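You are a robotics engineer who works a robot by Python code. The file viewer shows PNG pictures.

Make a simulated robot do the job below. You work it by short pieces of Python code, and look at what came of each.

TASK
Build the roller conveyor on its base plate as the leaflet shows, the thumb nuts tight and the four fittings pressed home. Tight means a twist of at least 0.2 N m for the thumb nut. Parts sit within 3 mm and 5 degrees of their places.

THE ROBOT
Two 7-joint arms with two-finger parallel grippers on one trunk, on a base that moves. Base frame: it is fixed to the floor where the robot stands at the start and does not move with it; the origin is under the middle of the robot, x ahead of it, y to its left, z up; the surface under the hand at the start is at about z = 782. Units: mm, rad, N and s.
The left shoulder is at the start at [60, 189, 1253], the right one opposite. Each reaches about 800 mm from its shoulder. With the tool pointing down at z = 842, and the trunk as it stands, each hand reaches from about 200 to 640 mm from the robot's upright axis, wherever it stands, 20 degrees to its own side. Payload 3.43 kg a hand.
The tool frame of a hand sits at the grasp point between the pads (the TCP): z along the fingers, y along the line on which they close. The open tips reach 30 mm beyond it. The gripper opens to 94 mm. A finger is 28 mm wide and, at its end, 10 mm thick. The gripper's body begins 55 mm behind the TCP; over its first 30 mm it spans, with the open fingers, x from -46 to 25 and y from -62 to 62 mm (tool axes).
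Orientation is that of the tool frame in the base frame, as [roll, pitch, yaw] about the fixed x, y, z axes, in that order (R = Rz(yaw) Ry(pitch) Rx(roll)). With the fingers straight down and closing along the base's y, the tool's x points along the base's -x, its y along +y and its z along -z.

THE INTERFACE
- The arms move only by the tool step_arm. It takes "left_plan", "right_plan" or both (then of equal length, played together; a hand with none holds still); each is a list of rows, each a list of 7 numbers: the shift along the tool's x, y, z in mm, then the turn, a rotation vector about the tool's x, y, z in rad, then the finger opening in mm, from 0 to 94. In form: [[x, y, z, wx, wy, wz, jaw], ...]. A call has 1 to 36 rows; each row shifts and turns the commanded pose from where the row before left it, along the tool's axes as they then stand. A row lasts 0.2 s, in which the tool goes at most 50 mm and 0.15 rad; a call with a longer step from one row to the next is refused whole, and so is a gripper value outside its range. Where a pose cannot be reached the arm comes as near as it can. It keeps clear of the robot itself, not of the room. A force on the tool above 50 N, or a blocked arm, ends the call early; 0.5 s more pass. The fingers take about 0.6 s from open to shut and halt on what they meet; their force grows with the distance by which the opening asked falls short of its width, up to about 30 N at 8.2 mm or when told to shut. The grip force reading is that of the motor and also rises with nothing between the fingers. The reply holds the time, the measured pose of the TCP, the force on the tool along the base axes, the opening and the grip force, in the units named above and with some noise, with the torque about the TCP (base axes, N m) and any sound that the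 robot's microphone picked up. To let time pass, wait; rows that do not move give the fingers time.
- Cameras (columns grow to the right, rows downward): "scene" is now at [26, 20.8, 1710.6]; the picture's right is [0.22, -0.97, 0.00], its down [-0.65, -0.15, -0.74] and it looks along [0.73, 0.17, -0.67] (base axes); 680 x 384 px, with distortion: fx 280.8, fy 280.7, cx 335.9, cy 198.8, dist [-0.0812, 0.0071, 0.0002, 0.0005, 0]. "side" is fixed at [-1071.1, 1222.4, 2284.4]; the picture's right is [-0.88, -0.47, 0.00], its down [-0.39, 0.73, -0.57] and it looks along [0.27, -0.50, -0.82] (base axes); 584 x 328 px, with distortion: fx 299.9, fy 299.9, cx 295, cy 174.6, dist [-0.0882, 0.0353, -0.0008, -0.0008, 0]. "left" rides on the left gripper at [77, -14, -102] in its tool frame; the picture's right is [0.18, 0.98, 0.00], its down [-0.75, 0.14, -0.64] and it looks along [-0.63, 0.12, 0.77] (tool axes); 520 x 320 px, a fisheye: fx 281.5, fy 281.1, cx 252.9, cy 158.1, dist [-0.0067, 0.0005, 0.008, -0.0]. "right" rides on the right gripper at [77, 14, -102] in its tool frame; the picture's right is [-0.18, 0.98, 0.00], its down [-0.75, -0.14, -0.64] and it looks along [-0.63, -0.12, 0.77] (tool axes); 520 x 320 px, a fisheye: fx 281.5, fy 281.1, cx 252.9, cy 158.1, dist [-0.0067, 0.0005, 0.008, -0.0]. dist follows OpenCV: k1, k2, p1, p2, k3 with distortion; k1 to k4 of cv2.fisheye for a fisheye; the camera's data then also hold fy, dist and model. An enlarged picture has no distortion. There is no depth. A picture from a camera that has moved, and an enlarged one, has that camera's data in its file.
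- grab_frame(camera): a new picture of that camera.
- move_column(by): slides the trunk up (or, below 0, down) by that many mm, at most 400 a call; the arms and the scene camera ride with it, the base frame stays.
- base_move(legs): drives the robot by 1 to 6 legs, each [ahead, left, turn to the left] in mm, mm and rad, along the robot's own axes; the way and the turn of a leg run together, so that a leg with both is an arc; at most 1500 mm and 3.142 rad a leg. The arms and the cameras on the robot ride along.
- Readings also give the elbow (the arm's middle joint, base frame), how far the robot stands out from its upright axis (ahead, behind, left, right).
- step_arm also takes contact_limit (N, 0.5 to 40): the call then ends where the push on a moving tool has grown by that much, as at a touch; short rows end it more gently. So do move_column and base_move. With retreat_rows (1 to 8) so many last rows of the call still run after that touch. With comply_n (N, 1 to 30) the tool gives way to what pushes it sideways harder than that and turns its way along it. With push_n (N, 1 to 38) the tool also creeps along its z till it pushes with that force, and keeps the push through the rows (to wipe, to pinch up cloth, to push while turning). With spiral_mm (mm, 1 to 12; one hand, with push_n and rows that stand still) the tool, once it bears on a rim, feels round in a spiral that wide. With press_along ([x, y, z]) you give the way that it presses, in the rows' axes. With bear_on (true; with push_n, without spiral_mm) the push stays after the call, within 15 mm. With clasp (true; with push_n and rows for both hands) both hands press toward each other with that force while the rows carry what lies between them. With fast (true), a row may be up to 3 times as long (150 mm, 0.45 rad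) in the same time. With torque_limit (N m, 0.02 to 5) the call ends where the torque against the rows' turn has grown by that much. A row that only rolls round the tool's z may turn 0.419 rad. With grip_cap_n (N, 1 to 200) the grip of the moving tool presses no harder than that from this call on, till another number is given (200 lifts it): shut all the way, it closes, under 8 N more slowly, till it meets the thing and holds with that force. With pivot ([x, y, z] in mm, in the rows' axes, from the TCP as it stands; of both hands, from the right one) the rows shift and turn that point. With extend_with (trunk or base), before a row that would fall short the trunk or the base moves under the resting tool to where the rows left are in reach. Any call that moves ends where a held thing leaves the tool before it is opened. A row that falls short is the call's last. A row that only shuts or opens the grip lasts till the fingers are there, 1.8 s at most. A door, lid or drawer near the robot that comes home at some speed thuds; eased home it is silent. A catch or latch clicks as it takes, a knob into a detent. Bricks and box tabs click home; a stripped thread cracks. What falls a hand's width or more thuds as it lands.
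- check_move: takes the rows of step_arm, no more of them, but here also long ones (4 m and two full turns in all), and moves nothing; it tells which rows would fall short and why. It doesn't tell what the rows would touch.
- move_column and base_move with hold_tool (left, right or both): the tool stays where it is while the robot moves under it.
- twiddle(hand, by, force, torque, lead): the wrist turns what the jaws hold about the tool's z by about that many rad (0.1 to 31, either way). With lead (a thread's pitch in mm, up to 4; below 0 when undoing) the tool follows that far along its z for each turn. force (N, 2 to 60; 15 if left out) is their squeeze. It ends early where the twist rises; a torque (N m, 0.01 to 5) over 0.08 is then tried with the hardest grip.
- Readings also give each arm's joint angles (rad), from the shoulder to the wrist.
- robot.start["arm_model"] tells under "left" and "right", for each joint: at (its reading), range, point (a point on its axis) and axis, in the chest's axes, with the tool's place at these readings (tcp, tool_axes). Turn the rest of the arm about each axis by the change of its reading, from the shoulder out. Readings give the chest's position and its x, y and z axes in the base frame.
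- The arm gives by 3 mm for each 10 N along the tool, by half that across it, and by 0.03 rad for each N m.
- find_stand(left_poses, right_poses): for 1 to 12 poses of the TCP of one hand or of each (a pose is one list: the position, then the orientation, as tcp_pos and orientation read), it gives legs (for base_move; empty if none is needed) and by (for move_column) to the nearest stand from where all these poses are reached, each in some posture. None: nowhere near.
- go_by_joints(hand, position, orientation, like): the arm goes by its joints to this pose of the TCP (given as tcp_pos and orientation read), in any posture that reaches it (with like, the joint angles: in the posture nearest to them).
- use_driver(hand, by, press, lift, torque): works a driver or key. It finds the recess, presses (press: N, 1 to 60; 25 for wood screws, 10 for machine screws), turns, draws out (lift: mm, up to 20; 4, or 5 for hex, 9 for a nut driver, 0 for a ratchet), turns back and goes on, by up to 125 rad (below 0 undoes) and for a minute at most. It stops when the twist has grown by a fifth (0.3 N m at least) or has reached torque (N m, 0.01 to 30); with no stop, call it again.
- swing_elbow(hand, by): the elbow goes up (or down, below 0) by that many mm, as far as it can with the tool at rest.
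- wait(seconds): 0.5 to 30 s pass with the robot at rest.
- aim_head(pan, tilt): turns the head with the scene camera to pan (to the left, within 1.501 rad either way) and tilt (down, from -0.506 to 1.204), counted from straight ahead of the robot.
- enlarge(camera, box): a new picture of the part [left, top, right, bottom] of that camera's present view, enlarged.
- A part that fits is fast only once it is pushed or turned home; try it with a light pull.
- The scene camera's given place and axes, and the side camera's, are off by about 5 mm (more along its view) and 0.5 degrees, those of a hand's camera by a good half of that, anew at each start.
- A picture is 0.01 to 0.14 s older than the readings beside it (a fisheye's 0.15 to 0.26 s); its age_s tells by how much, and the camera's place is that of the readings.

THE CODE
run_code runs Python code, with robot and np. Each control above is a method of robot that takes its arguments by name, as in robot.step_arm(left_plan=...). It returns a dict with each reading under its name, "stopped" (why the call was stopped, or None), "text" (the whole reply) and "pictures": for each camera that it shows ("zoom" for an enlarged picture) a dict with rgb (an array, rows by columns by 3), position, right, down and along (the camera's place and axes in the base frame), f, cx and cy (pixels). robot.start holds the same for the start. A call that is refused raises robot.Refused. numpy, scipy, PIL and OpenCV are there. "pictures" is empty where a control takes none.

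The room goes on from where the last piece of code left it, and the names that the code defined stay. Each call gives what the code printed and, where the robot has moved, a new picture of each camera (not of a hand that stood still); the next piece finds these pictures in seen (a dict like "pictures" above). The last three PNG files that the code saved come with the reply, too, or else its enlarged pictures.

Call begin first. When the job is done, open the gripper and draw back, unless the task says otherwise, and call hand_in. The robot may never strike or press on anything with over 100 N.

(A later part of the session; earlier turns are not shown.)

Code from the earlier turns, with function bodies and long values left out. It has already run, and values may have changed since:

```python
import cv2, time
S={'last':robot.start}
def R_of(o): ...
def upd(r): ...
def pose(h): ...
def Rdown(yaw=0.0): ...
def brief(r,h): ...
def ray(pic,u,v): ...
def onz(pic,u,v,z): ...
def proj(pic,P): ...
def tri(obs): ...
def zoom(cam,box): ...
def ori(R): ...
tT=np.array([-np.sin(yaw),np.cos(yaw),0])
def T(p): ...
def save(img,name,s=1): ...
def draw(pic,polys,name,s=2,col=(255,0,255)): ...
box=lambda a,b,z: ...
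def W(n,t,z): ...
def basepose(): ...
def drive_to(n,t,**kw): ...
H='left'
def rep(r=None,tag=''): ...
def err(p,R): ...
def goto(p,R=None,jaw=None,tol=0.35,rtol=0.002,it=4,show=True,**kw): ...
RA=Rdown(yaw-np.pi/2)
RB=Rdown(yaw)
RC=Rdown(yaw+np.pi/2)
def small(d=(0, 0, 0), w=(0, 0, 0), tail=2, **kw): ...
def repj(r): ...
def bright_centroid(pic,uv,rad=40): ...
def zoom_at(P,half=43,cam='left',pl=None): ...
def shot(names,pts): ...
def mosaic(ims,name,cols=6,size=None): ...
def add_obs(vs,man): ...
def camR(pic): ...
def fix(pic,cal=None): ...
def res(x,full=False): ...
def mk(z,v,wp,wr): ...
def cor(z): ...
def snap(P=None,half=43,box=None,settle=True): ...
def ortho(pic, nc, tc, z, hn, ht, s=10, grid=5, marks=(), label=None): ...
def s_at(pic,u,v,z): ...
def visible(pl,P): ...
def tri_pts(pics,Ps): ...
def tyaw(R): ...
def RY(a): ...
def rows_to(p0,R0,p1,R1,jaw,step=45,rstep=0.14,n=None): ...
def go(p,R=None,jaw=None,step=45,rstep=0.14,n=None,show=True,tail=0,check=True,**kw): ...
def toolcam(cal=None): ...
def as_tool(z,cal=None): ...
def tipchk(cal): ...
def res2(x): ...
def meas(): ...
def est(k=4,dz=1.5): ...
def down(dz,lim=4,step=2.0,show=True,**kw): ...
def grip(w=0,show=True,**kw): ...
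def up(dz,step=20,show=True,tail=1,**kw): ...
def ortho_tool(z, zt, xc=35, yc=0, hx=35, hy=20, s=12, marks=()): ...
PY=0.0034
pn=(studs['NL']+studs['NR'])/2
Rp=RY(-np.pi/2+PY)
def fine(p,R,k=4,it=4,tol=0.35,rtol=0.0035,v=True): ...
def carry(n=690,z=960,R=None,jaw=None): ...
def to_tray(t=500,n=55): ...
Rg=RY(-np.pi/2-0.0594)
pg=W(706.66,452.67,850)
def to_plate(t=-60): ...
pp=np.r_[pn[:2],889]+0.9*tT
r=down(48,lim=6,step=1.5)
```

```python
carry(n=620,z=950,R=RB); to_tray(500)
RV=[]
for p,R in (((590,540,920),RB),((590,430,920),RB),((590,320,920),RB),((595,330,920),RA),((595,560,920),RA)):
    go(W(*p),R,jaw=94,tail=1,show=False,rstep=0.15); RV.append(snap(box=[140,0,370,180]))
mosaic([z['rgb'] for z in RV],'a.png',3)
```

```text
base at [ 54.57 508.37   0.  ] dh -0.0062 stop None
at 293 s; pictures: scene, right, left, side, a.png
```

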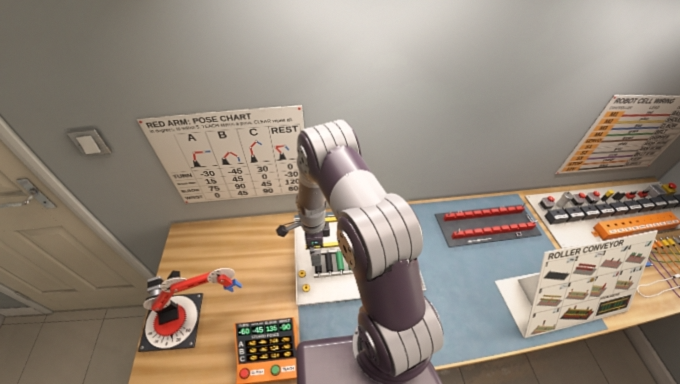

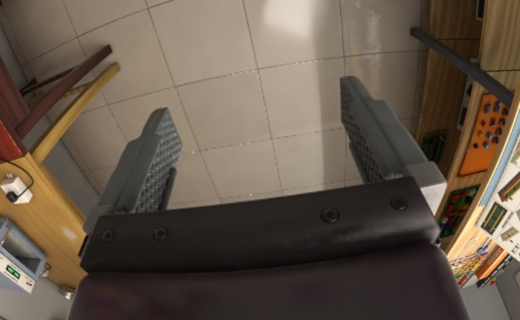

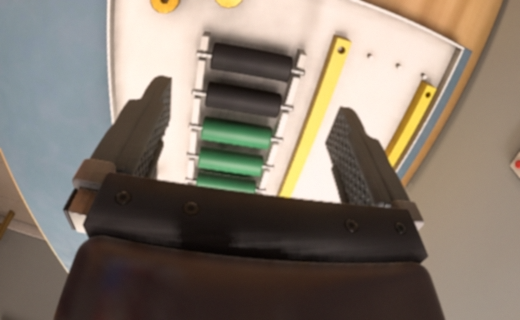

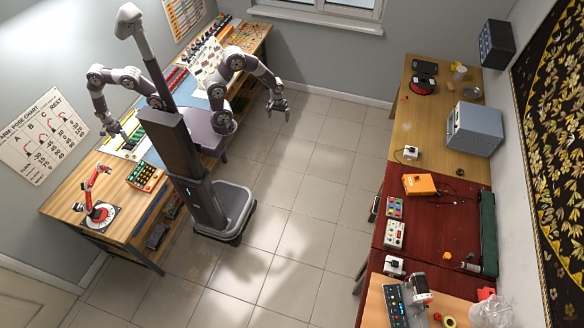

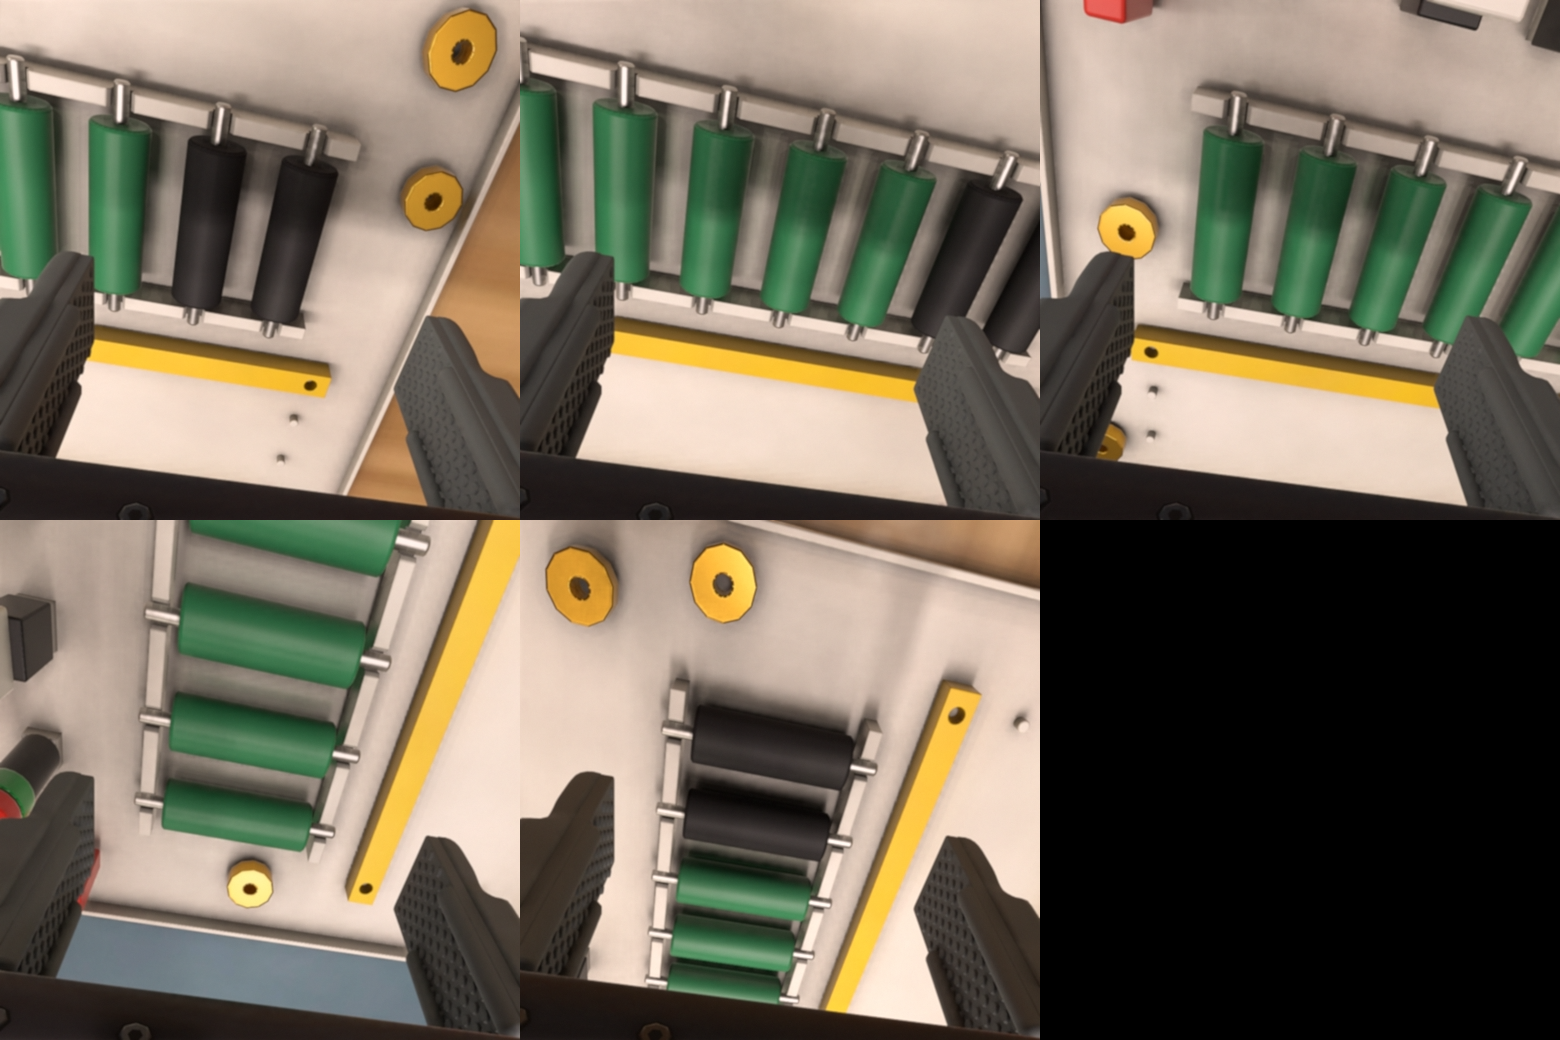

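```python
for k,ob in dict(b1n=[(0,317,128),(4,143,208)],b1f=[(0,268,335),(4,356,250)],b2n=[(0,222,106),(4,138,289)],b2f=[(0,193,322),(4,332,323)],g8n=[(2,198,95),(3,136,279)],g8f=[(2,172,317),(3,334,313)],
   nut3=[(0,433.5,201),(4,203.5,64)],nut4=[(0,462,51),(4,60,68)],nut2=[(2,86.5,232.5),(3,250,369)]).items():
    P,e=tri([(RV[i],a,b) for i,a,b in ob]); print(k,T(P),e)
ims=[ortho(RV[0],592,525,805,56,60,s=6),ortho(RV[1],592,430,805,56,60,s=6),ortho(RV[2],592,330,805,56,60,s=6),ortho(RV[4],592,530,805,56,60,s=6)]
mosaic(ims,'a.png',2)
```

```text
b1n [549.36 557.1  793.79] [0.08, 0.08]
b1f [644.87 557.09 794.32] [0.68, 0.68]
b2n [549.08 519.21 794.5 ] [0.45, 0.45]
b2f [644.68 518.96 794.24] [0.89, 0.89]
g8n [547.16 291.91 796.61] [0.7, 0.7]
g8f [642.47 290.92 795.94] [0.59, 0.59]
nut3 [567.68 613.66 792.52] [0.48, 0.48]
nut4 [515.7  602.31 792.97] [0.49, 0.49]
nut2 [608.19 250.45 795.21] [0.61, 0.61]
at 293 s; pictures: a.png
```

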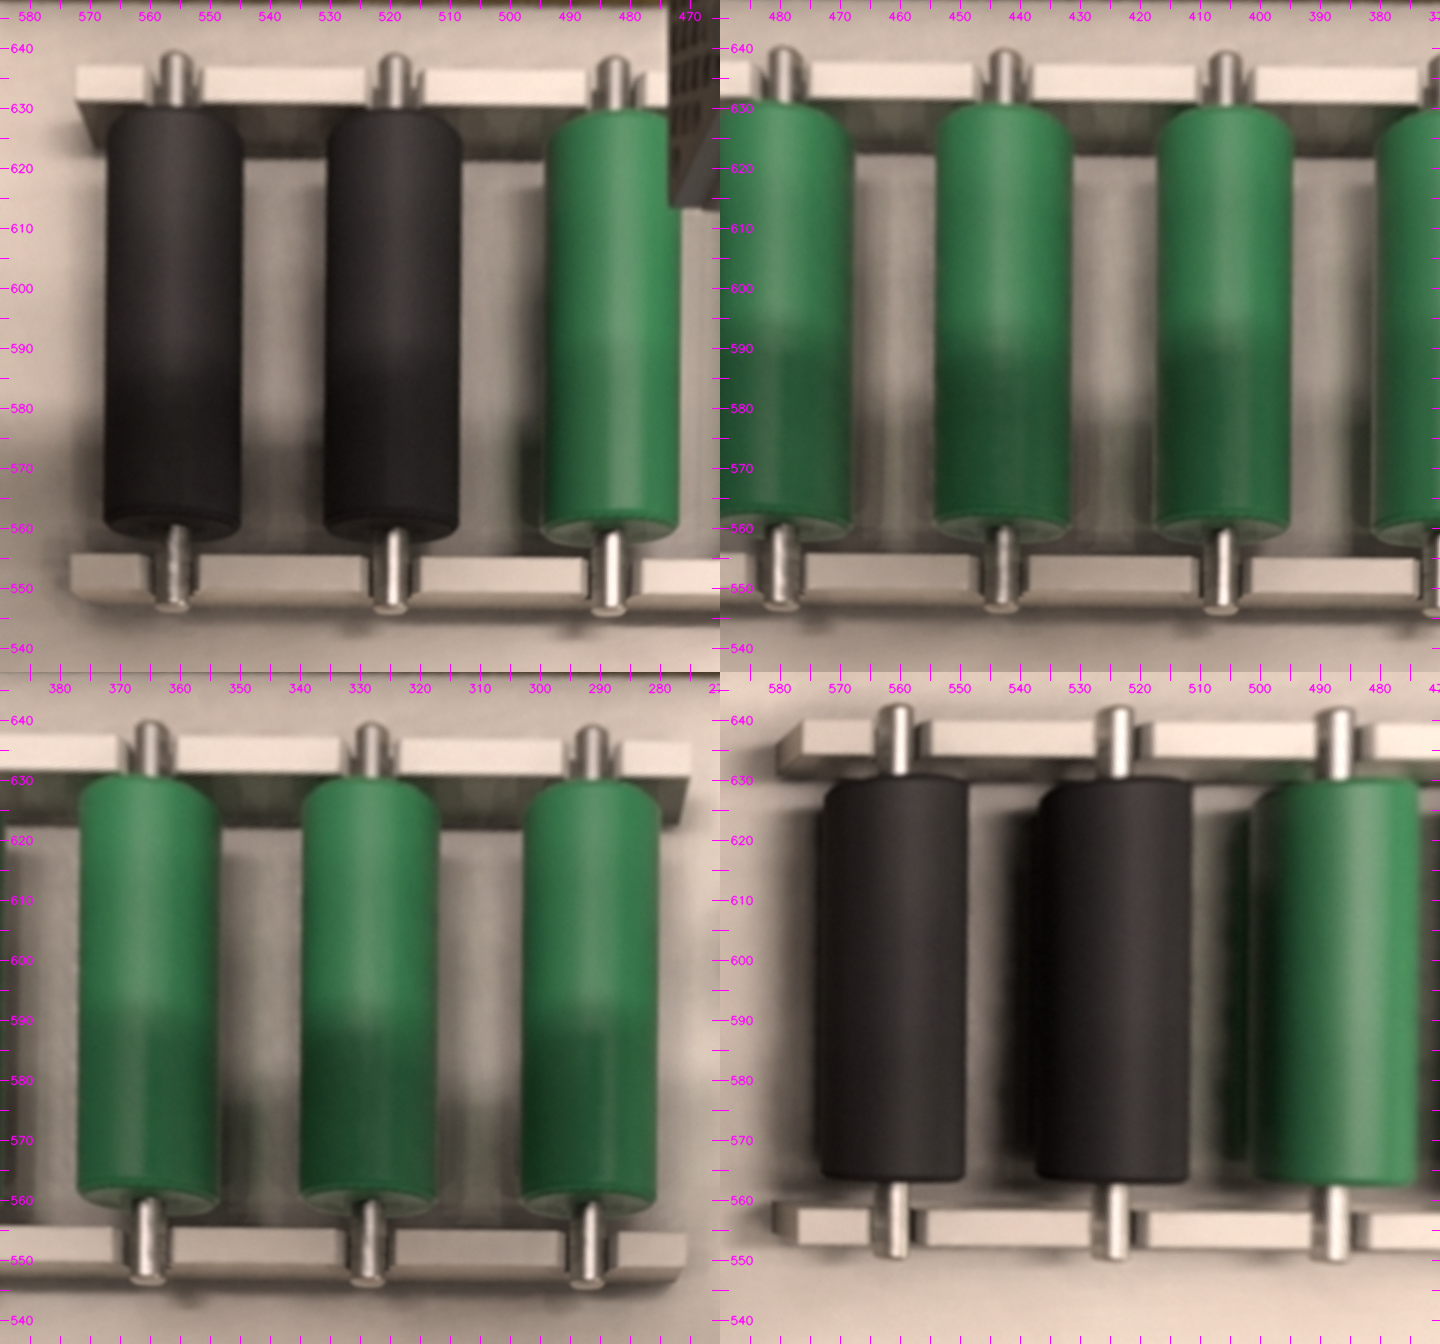

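```python
def roller_pos(i): return np.array([597.0-2.0*i/7,557.1-37.96*i])
def pick_roller(i):
    n,t=roller_pos(i); Rg=RY(-0.006); pg=W(n,t,848)
    go(W(n,t,900),Rg,jaw=28,show=False,rstep=0.15); go(pg,Rg,tail=2,show=False)
    fine(pg,Rg,k=3,it=2,tol=0.5,rtol=0.005)
    r=down(26,lim=4)
    if r['stopped']: return None
    grip(0); pg0=meas(); print('gripped at',T(pg0[0]))
    up(14,step=4,show=False); up(30,step=15)
    z=snap(box=[195,0,335,140]); return z,pg0
zr0,pg0=pick_roller(0)
mosaic([zr0['rgb'],ortho_tool(zr0,23,xc=32,hx=26,hy=26,s=10)[0]],'a.png',2)
```

```text
fine err [-1.63  0.43  0.48] [0.0031, -0.0023, 0.0048]
  fine err [ 0.09  0.5  -0.23] [0.0, 0.0032, -0.0008]
down t 302.8 ntz [595.31 556.89 821.9 ] rpy [-0.0006, -0.004, -0.0044] F [-0.02 -0.1  -0.1 ] M [0. 0. 0.] w 27.6 gf 0.0 stop None
grip t 303.6 ntz [595.89 557.3  821.9 ] rpy [-0.0006, -0.004, -0.0044] F [-1.04 -0.12 -0.9 ] M [-0.02 -0.03  0.  ] w 22.3 gf 30.0 stop None
gripped at [596.82 557.85 821.84]
up t 305.6 ntz [596.63 557.47 865.2 ] rpy [-0.0006, -0.004, -0.0044] F [-0.26  0.25 -0.1 ] M [ 0.02  0.01 -0.03] w 22.3 gf 29.4 stop None
at 306 s; pictures: scene, left, side, a.png
```

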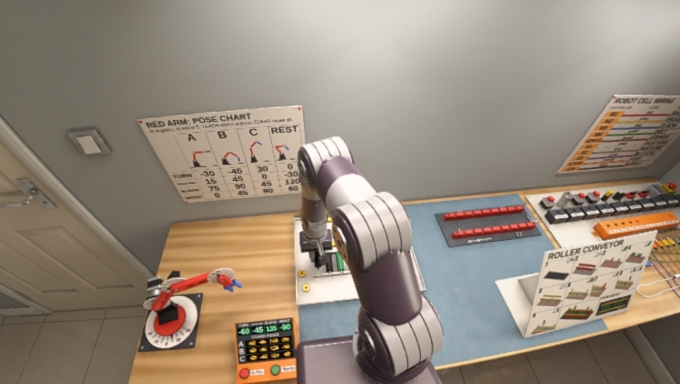

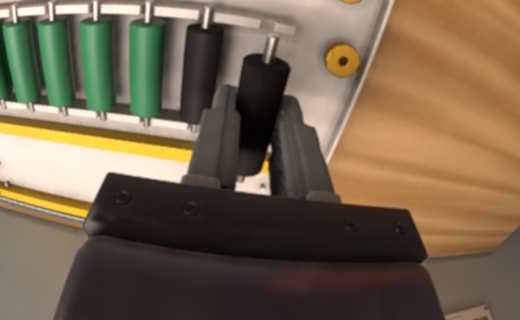

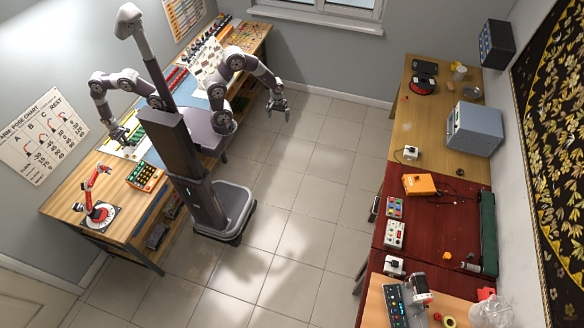

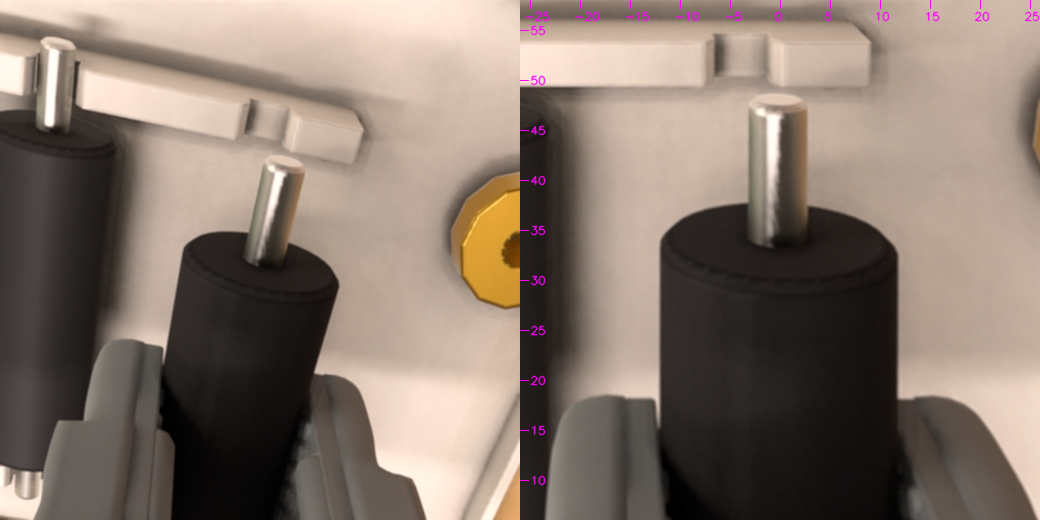

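```python
def slot_pos(k):
    t=-121.9+133-38*(k-1); return np.array([688.75+PY*(-121.9-t),t])
def place_roller(k,dx=0.0,release=True):
    # dx: offset of roller centre along tool x (toward the robot)
    n,t=slot_pos(k)
    carry(n=640,z=930,R=RB); to_plate(float(np.clip(t+110,-60,120)))
    Rq=RY(PY); pp=W(n+dx,t,858)
    go(W(n+dx,t,905),Rq,show=False); go(pp,Rq,tail=1,show=False)
    fine(pp,Rq,k=4,it=3,tol=0.4,rtol=0.005)
    r=down(28,lim=4,step=1.0)
    z=meas()[0][2]; print('z at stop',z)
    return z
z=place_roller(4,0.2)
zz=snap(box=[180,0,350,170]); save(zz['rgb'],'a.png')
```

```text
base at [57.4   0.54  0.  ] dh -0.0022 stop None
  fine err [-2.19 -1.34  2.34] [-0.0015, -0.0003, -0.0021]
  fine err [ 0.76 -1.12  0.51] [-0.002, -0.0009, -0.0019]
  fine err [-0.37  0.46  0.07] [-0.0021, -0.0005, -0.0019]
down t 327.9 ntz [ 687.9  -103.74  835.8 ] rpy [0.0026, 0.001, 0.0056] F [ 0.64 -0.42 -0.3 ] M [-0.02 -0.02 -0.02] w 22.3 gf 30.3 stop stopped in row 25 (left hand): the force on the tool changed by as much as was asked; the commanded pose now lies on the row's line, as far along as the tool got
z at stop 836.2449487707974
at 328 s; pictures: scene, right, left, side, a.png
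```

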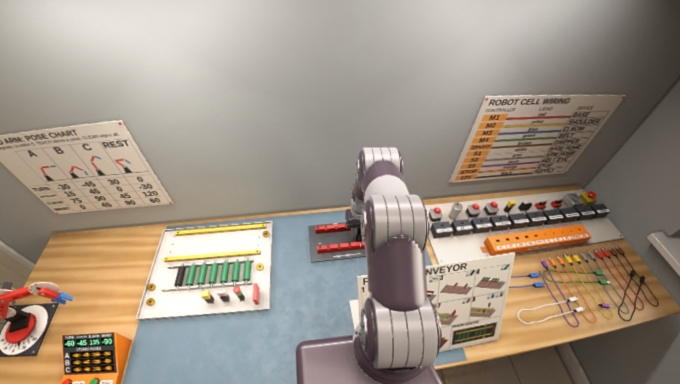

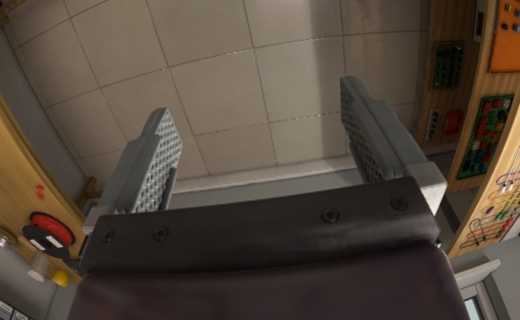

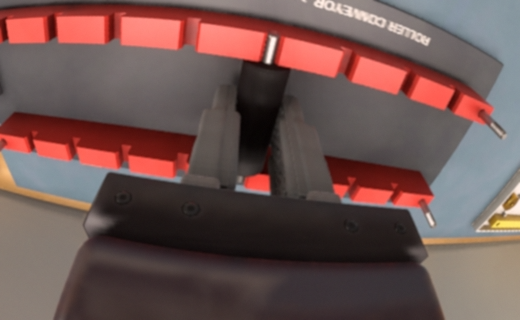

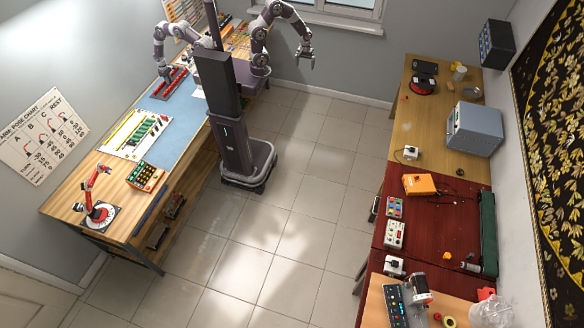

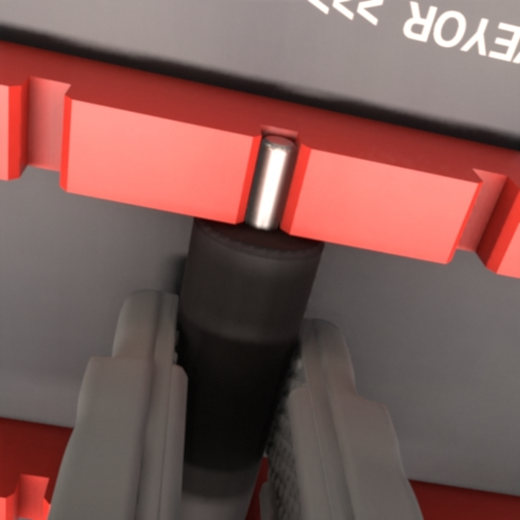

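```python
def release_roller():
    grip(28,show=False); r=up(24,step=6,show=False); up(30,step=15,show=False)
    return snap(box=[170,0,350,180])
za=release_roller()
def fetch_roller(i):
    carry(n=620,z=930,R=RB); to_tray(float(np.clip(roller_pos(i)[1]-20,330,520)))
    return pick_roller(i)
zr,pg0=fetch_roller(1)
mosaic([za['rgb'],ortho_tool(zr,23,xc=32,hx=26,hy=26,s=10)[0]],'a.png',2)
```

```text
base at [ 52.81 502.49   0.  ] dh 0.0038 stop None
  fine err [ 0.53  0.7  -1.38] [-0.0008, -0.0009, 0.0004]
  fine err [-2.18 -0.86 -0.39] [-0.0002, -0.0004, -0.0]
down t 346.4 ntz [596.89 521.05 823.5 ] rpy [0.0006, 0.002, -0.0064] F [ 0.87 -0.26 -0.3 ] M [0.   0.02 0.02] w 27.5 gf 0.1 stop None
grip t 347.2 ntz [596.92 520.64 823.1 ] rpy [0.0006, 0.002, -0.0024] F [-0.31 -0.05  0.3 ] M [-0.02  0.03 -0.01] w 22.4 gf 29.7 stop None
gripped at [597.04 520.15 822.66]
up t 349.3 ntz [597.22 518.95 866.3 ] rpy [0.0006, 0.002, -0.0024] F [-0.12 -0.69 -1.  ] M [ 0.01 -0.   -0.03] w 22.4 gf 30.0 stop None
at 350 s; pictures: scene, right, left, side, a.png
```

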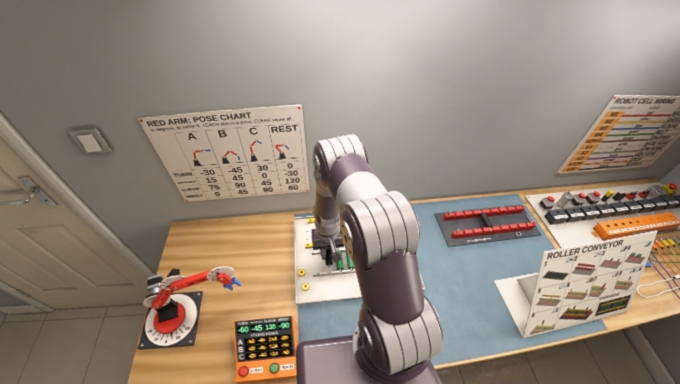

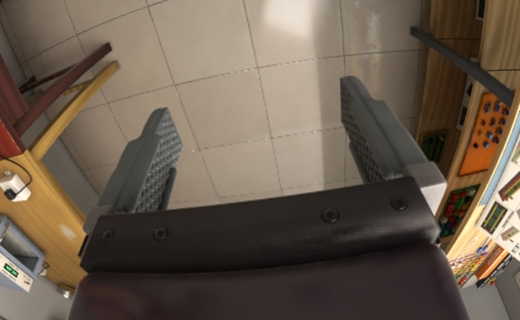

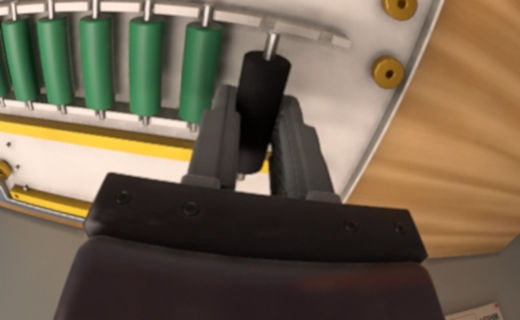

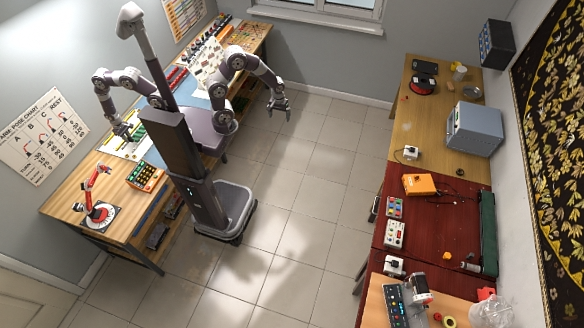

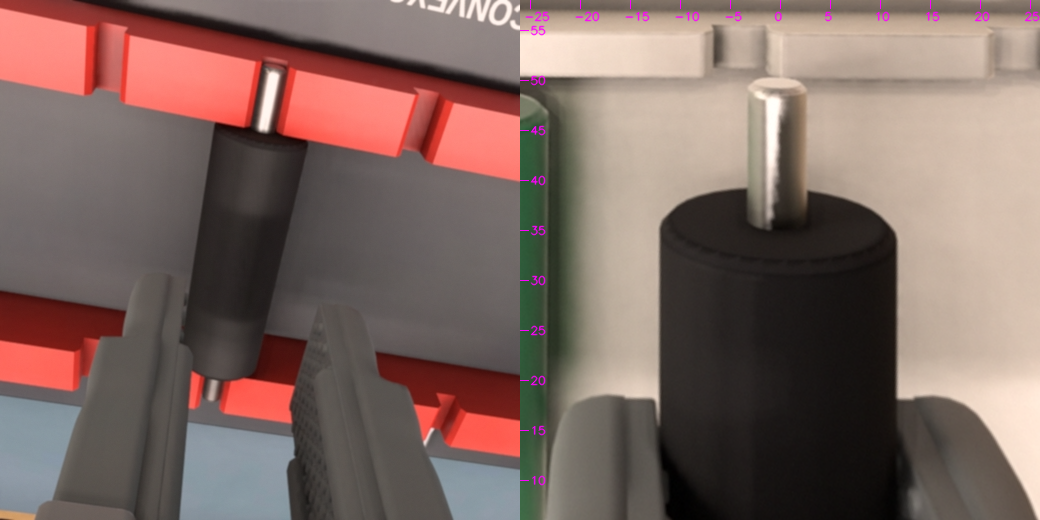

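```python
tmpl=ortho_tool(zr0,23,xc=32,hx=26,hy=26,s=10)[1][90:260,232:284].astype(np.float32).mean(2)
def roller_dx(z,zg):
    im=ortho_tool(z,zg-799+0.2,xc=32,hx=26,hy=26,s=10)[1].astype(np.float32).mean(2)
    m=cv2.matchTemplate(im[40:310,220:296],tmpl,cv2.TM_CCOEFF_NORMED); _,mx,_,loc=cv2.minMaxLoc(m)
    dx=-(loc[1]+40-90)/10; print('roller dx',dx,'dy',(loc[0]+220-232)/10,'score',round(mx,2)); return dx+0.2,mx
dx,sc=roller_dx(zr,pg0[0][2])
z=place_roller(8,dx)
if z<838.5: za=release_roller()
else: za=snap(box=[170,0,350,180])
save(za['rgb'],'a.png')
```

```text
roller dx 1.4 dy 0.1 score 0.98
base at [ 49.49 -60.93   0.  ] dh 0.0008 stop None
  fine err [-2.53 -1.7   0.01] [-0.0007, -0.0019, -0.003]
  fine err [-0.99 -0.8   0.25] [-0.0005, -0.0021, -0.0024]
  fine err [-0.57  0.08  0.28] [-0.0001, -0.0022, -0.002]
down t 371.6 ntz [ 689.96 -255.5   837.8 ] rpy [0.0004, -0.003, 0.0046] F [0.55 0.21 0.2 ] M [-0.03  0.02 -0.01] w 22.4 gf 29.8 stop stopped in row 25 (left hand): the force on the tool changed by as much as was asked; the commanded pose now lies on the row's line, as far along as the tool got
z at stop 837.6514381720401
at 375 s; pictures: scene, right, left, side, a.png
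```

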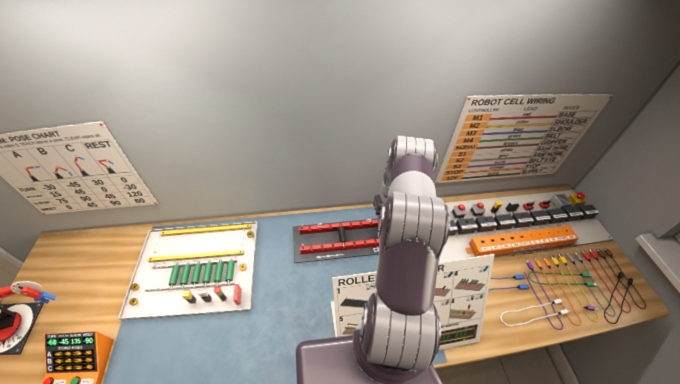

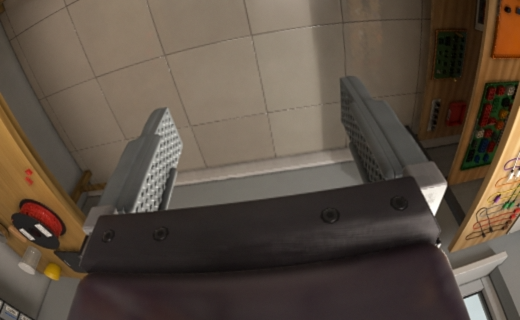

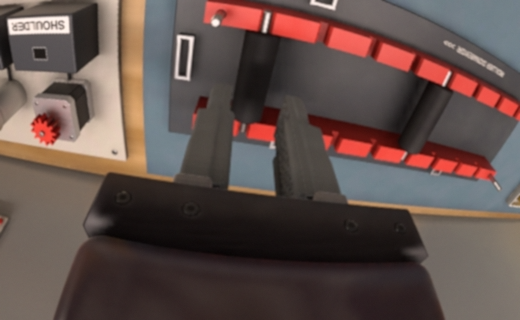

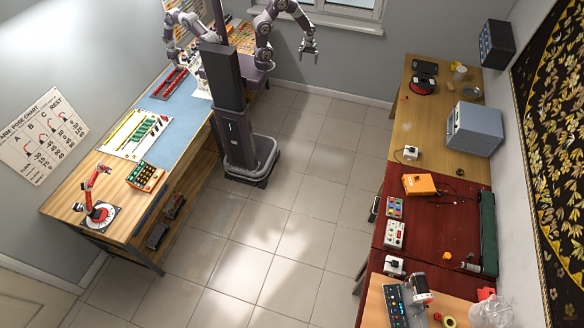

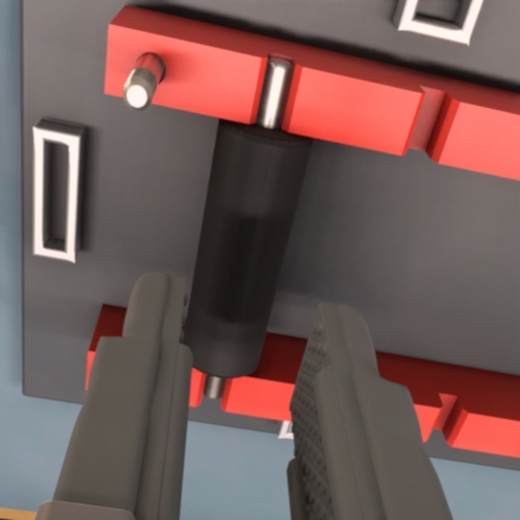

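```python
def do_roller(i,k):
    out=fetch_roller(i)
    if out is None: print('pick stopped'); return None
    zr,pg0=out
    w=S['last']['left_gripper_width']
    dx,sc=roller_dx(zr,pg0[0][2]); im=ortho_tool(zr,23,xc=32,hx=26,hy=26,s=10)[0]
    if sc<0.75 or abs(dx)>3 or not 21<w<24.5: print('check grasp'); return [im,zr['rgb']],False
    z=place_roller(k,dx)
    ok=z<pg0[0][2]+16.8
    za=release_roller() if ok else snap(box=[170,0,350,180])
    return [im,za['rgb']],ok
ims,ok=do_roller(2,7); print(ok); mosaic(ims,'a.png',2)
```

```text
base at [ 56.22 476.27   0.  ] dh 0.0008 stop None
  fine err [ 0.83  1.09 -2.48] [-0.0073, 0.0022, 0.0056]
  fine err [-0.87 -0.84 -0.04] [-0.002, -0.0003, -0.0003]
down t 389.7 ntz [595.69 481.64 822.3 ] rpy [0.0026, 0.001, -0.0054] F [-0.38 -0.44 -0.1 ] M [ 0.    0.   -0.02] w 27.7 gf 0.0 stop None
grip t 390.5 ntz [595.54 481.36 822.5 ] rpy [0.0026, 0.001, -0.0064] F [0.63 0.7  0.1 ] M [ 0.01 -0.01 -0.06] w 22.6 gf 29.8 stop None
gripped at [596.28 481.37 822.56]
up t 392.5 ntz [595.16 482.65 867.5 ] rpy [0.0026, 0.001, -0.0054] F [-0.1   0.02 -1.4 ] M [ 0.02 -0.01  0.02] w 22.6 gf 30.3 stop None
roller dx 0.6 dy -0.2 score 0.98
base at [ 54.43 -68.52   0.  ] dh 0.0048 stop None
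  fine err [-0.12  0.69 -1.94] [-0.0007, 0.0008, -0.0013]
  fine err [ 0.58  0.02 -0.62] [-0.0004, 0.001, -0.0008]
  fine err [ 0.29 -0.66 -0.16] [-0.0006, 0.0006, -0.0015]
down t 415.2 ntz [ 689.52 -217.32  837.5 ] rpy [0.0006, -0.001, 0.0036] F [ 0.61 -0.01 -0.6 ] M [-0.01  0.06  0.02] w 22.6 gf 30.4 stop stopped in row 22 (left hand): the force on the tool changed by as much as was asked; the commanded pose now lies on the row's line, as far along as the tool got
z at stop 837.2183693737144
True
at 419 s; pictures: scene, right, left, side, a.png
```

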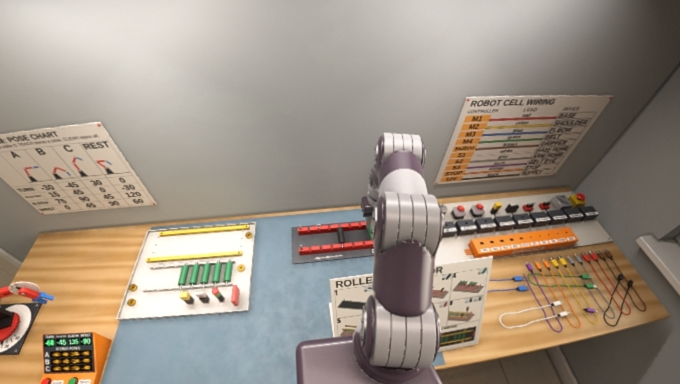

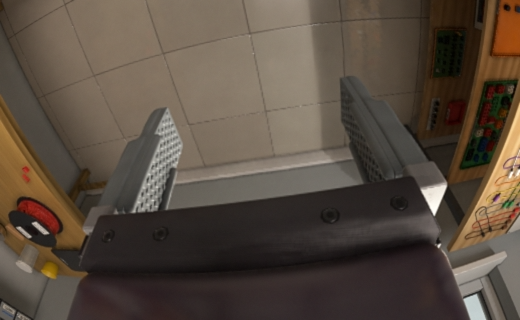

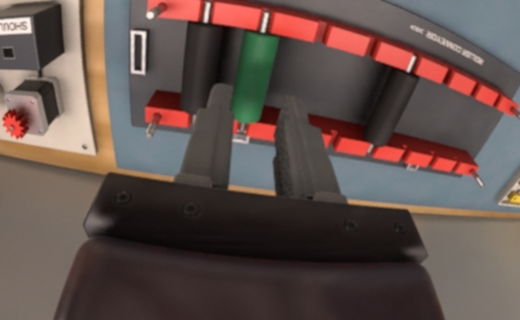

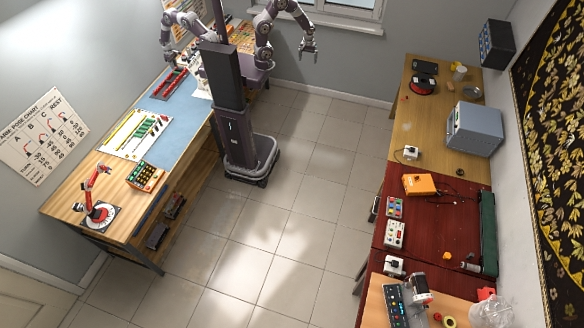

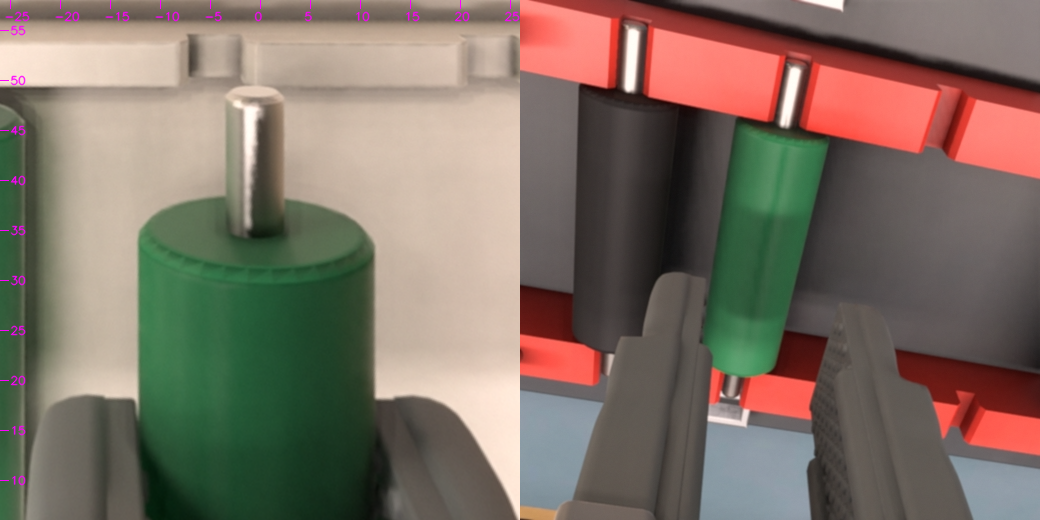

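```python
allims=[]
for i,k in ((3,6),(4,5)):
    out=do_roller(i,k)
    if out is None: break
    allims+=out[0]
    if not out[1]: print('not ok'); break
mosaic(allims,'a.png',2)
```

```text
base at [ 58.42 417.35   0.  ] dh 0.0098 stop None
  fine err [-0.17  0.24  1.26] [0.0011, 0.0003, 0.0027]
  fine err [-0.28  0.49  0.6 ] [0.0014, -0.0005, 0.003]
down t 432.8 ntz [596.09 442.04 820.7 ] rpy [-0.0016, -0.001, -0.0104] F [-1.2   0.11  0.  ] M [-0.04 -0.    0.08] w 27.2 gf 0.1 stop None
grip t 433.6 ntz [596.47 442.48 820.9 ] rpy [-0.0026, 0.001, -0.0104] F [-0.11 -0.59  0.  ] M [ 0.02  0.01 -0.03] w 22.7 gf 30.3 stop None
gripped at [597.02 443.01 821.79]
up t 435.8 ntz [596.08 442.55 864.4 ] rpy [-0.0026, 0.001, -0.0084] F [ 0.64  0.19 -0.4 ] M [ 0.01 -0.02 -0.02] w 22.7 gf 30.3 stop None
roller dx 1.3 dy -0.2 score 0.96
base at [ 50.47 -63.95   0.  ] dh -0.0002 stop None
  fine err [-0.13 -1.14 -0.27] [-0.0013, -0.0015, -0.0052]
  fine err [-1.06 -0.86  0.34] [-0.001, -0.0022, -0.0055]
  fine err [ 0.35 -0.84  0.97] [-0.0017, -0.0031, 0.003]
down t 459.4 ntz [ 689.05 -178.12  836.2 ] rpy [0.0006, 0.0, -0.0004] F [ 0.26 -0.25 -0.1 ] M [ 0.01  0.04 -0.01] w 22.7 gf 29.9 stop stopped in row 24 (left hand): the force on the tool changed by as much as was asked; the commanded pose now lies on the row's line, as far along as the tool got
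z at stop 835.8994841275032
base at [ 54.3  383.14   0.  ] dh 0.0038 stop None
  fine err [-2.31 -0.52 -0.55] [0.0018, 0.0014, 0.0035]
  fine err [ 0.34 -0.06 -0.25] [0.0015, 0.0017, 0.0031]
down t 476.3 ntz [596.7  405.35 821.7 ] rpy [-0.0016, 0.0, -0.0094] F [-0.14  0.94 -0.4 ] M [ 0.04  0.   -0.02] w 27.7 gf 0.1 stop None
grip t 477.1 ntz [595.03 405.65 821.8 ] rpy [-0.0026, 0.0, -0.0094] F [-0.3   0.05 -0.3 ] M [0.01 0.01 0.03] w 22.8 gf 30.5 stop None
gripped at [594.87 405.97 821.4 ]
up t 479.0 ntz [594.69 404.9  867.1 ] rpy [-0.0016, -0.002, -0.0094] F [-0.73  0.44 -0.3 ] M [ 0.03 -0.02 -0.04] w 22.8 gf 30.1 stop None
roller dx 1.2 dy -0.2 score 0.95
base at [ 52.57 -23.48   0.  ] dh -0.0102 stop None
  fine err [-0.67  0.22  0.75] [-0.0031, 0.0058, 0.0006]
  fine err [-0.64 -0.64 -0.22] [-0.0029, 0.0059, -0.0062]
  fine err [-0.14  0.19  0.37] [-0.0038, -0.0036, 0.0025]
down t 500.1 ntz [ 689.37 -140.18  838.2 ] rpy [0.0026, -0.003, 0.0026] F [ 0.18 -0.13  0.7 ] M [0.   0.01 0.04] w 22.8 gf 29.8 stop stopped in row 23 (left hand): the force on the tool changed by as much as was asked; the commanded pose now lies on the row's line, as far along as the tool got
z at stop 837.7498983788187
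at 504 s; pictures: scene, right, left, side, a.png
```

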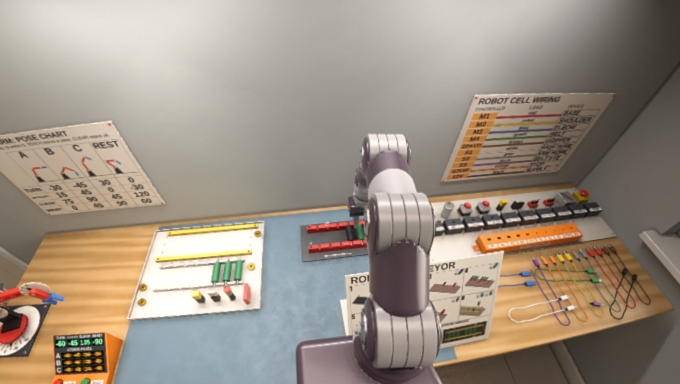

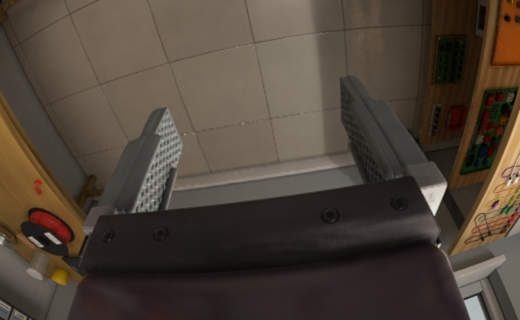

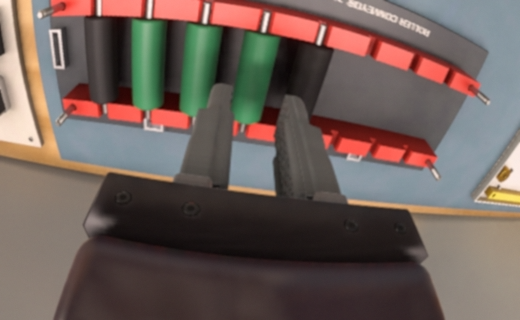

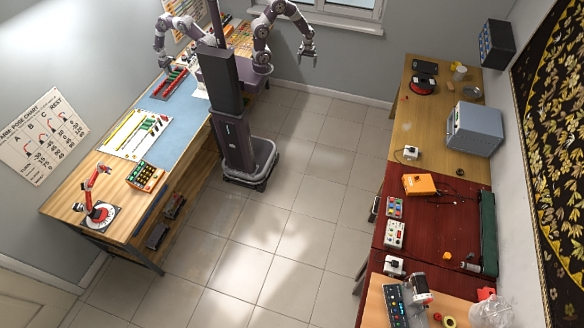

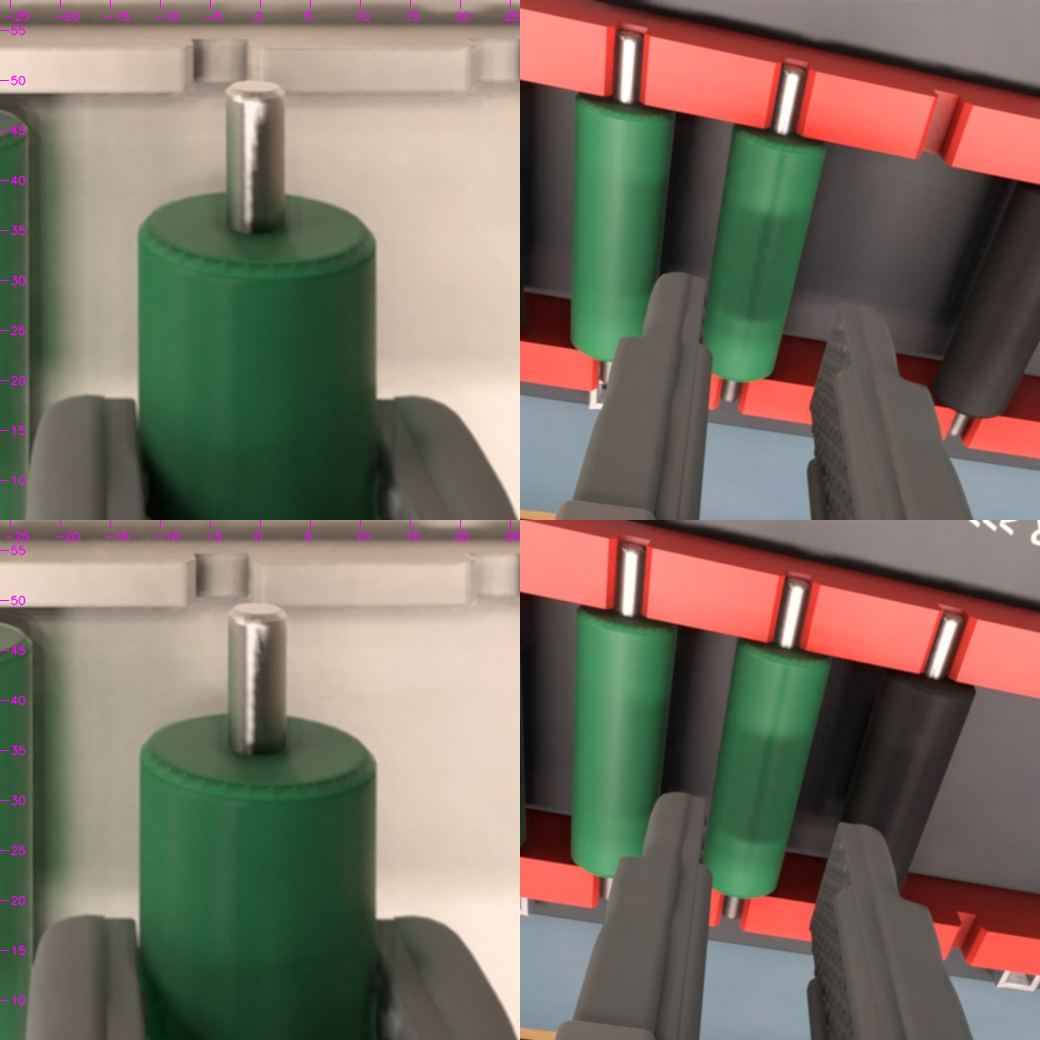

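```python
allims=[]
for i,k in ((5,3),(6,2),(7,1)):
    out=do_roller(i,k)
    if out is None: break
    allims+=out[0]
    if not out[1]: print('not ok'); break
mosaic(allims,'a.png',2,(400,400))
```

```text
base at [ 53.83 349.49   0.  ] dh 0.0048 stop None
  fine err [-0.26 -1.08  1.51] [0.0011, -0.0028, 0.0028]
  fine err [ 0.32 -0.8   0.68] [0.0019, -0.0024, 0.003]
down t 517.4 ntz [594.7 367.1 822.5] rpy [-0.0006, 0.003, -0.0094] F [0.15 0.28 1.2 ] M [-0.03 -0.   -0.01] w 27.4 gf 0.0 stop None
grip t 518.2 ntz [594.39 367.67 822.7 ] rpy [-0.0026, -0.001, -0.0084] F [-0.43 -0.13  2.3 ] M [ 0.03 -0.02  0.  ] w 22.5 gf 30.0 stop None
gripped at [595.14 367.9  822.27]
up t 520.5 ntz [593.01 369.03 866.  ] rpy [-0.0026, -0.001, -0.0084] F [-0.97 -0.33 -0.4 ] M [0.01 0.01 0.01] w 22.5 gf 29.7 stop None
roller dx 0.1 dy -0.3 score 0.93
base at [55.07 44.05  0.  ] dh 0.0018 stop None
  fine err [ 1.    0.65 -0.9 ] [0.0038, -0.0002, 0.0046]
  fine err [ 0.66 -0.54  0.05] [0.004, -0.001, 0.0042]
  fine err [ 0.25  0.16 -0.44] [-0.0045, -0.0013, -0.0029]
down t 541.1 ntz [689.75 -65.77 837.1 ] rpy [0.0056, 0.0, 0.0046] F [0.84 0.15 0.5 ] M [-0.03 -0.02 -0.02] w 22.5 gf 30.2 stop stopped in row 24 (left hand): the force on the tool changed by as much as was asked; the commanded pose now lies on the row's line, as far along as the tool got
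z at stop 836.7370769825673
base at [ 52.09 322.88   0.  ] dh 0.0038 stop None
  fine err [-0.52 -1.92  1.18] [-0.0022, -0.0001, -0.0029]
  fine err [0.02 0.24 1.01] [-0.0013, -0.001, 0.0062]
down t 557.2 ntz [594.53 328.32 822.2 ] rpy [0.0016, 0.001, -0.0134] F [-0.2  -0.57 -0.3 ] M [ 0.01 -0.01 -0.01] w 27.6 gf 0.0 stop None
grip t 558.3 ntz [594.88 328.05 822.3 ] rpy [-0.0066, 0.006, -0.0114] F [-0.4   0.58 -0.4 ] M [-0.01  0.02  0.01] w 22.6 gf 29.1 stop None
gripped at [595.11 328.15 821.83]
up t 560.4 ntz [595.27 327.37 865.4 ] rpy [-0.0066, 0.006, -0.0134] F [-0.43 -1.85 -0.3 ] M [-0.02  0.02  0.  ] w 22.6 gf 30.4 stop None
roller dx -0.1 dy -0.3 score 0.89
base at [50.25 88.4   0.  ] dh 0.0078 stop None
  fine err [-1.38 -1.22 -0.07] [0.0013, 0.0009, -0.0002]
  fine err [-0.64  0.8  -0.86] [0.0015, 0.0003, -0.0003]
  fine err [-0.53 -1.41  0.1 ] [0.0015, 0.0005, -0.0002]
down t 581.5 ntz [688.53 -26.84 836.  ] rpy [-0.0016, 0.0, 0.0046] F [-0.32 -0.65  0.8 ] M [ 0.03  0.02 -0.01] w 22.6 gf 30.3 stop stopped in row 24 (left hand): the force on the tool changed by as much as was asked; the commanded pose now lies on the row's line, as far along as the tool got
z at stop 836.0410975338536
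base at [ 62.74 318.83   0.  ] dh 0.0018 stop None
  fine err [-0.48 -0.13  0.39] [0.0012, -0.0006, -0.0014]
down t 596.9 ntz [596.54 291.48 821.4 ] rpy [-0.0006, 0.001, -0.0054] F [ 0.   0.  -0.3] M [-0.02  0.02  0.01] w 27.7 gf 0.0 stop None
grip t 597.7 ntz [596.24 291.54 821.7 ] rpy [-0.0006, 0.001, -0.0054] F [-0.5  -0.52 -0.2 ] M [-0.01 -0.03 -0.01] w 22.3 gf 29.8 stop None
gripped at [596.65 291.58 821.17]
up t 599.7 ntz [596.46 292.21 866.5 ] rpy [-0.0006, 0.001, -0.0054] F [-0.07  0.72 -0.4 ] M [-0.01  0.    0.01] w 22.3 gf 29.6 stop None
roller dx 2.5 dy 0.0 score 0.8
base at [ 51.02 123.21   0.  ] dh -0.0032 stop None
  fine err [-0.58 -1.41 -1.35] [-0.0008, -0.0006, -0.003]
  fine err [ 0.6   0.52 -0.47] [-0.0009, -0.0012, 0.0053]
  fine err [ 0.27 -0.24 -0.12] [-0.0006, -0.0019, -0.0013]
down t 620.6 ntz [690.69  10.06 835.3 ] rpy [0.0016, 0.001, 0.0066] F [ 0.61 -0.01  0.5 ] M [ 0.02 -0.03  0.  ] w 22.3 gf 30.2 stop stopped in row 25 (left hand): the force on the tool changed by as much as was asked; the commanded pose now lies on the row's line, as far along as the tool got
z at stop 836.4544558642853
at 624 s; pictures: scene, right, left, side, a.png
```

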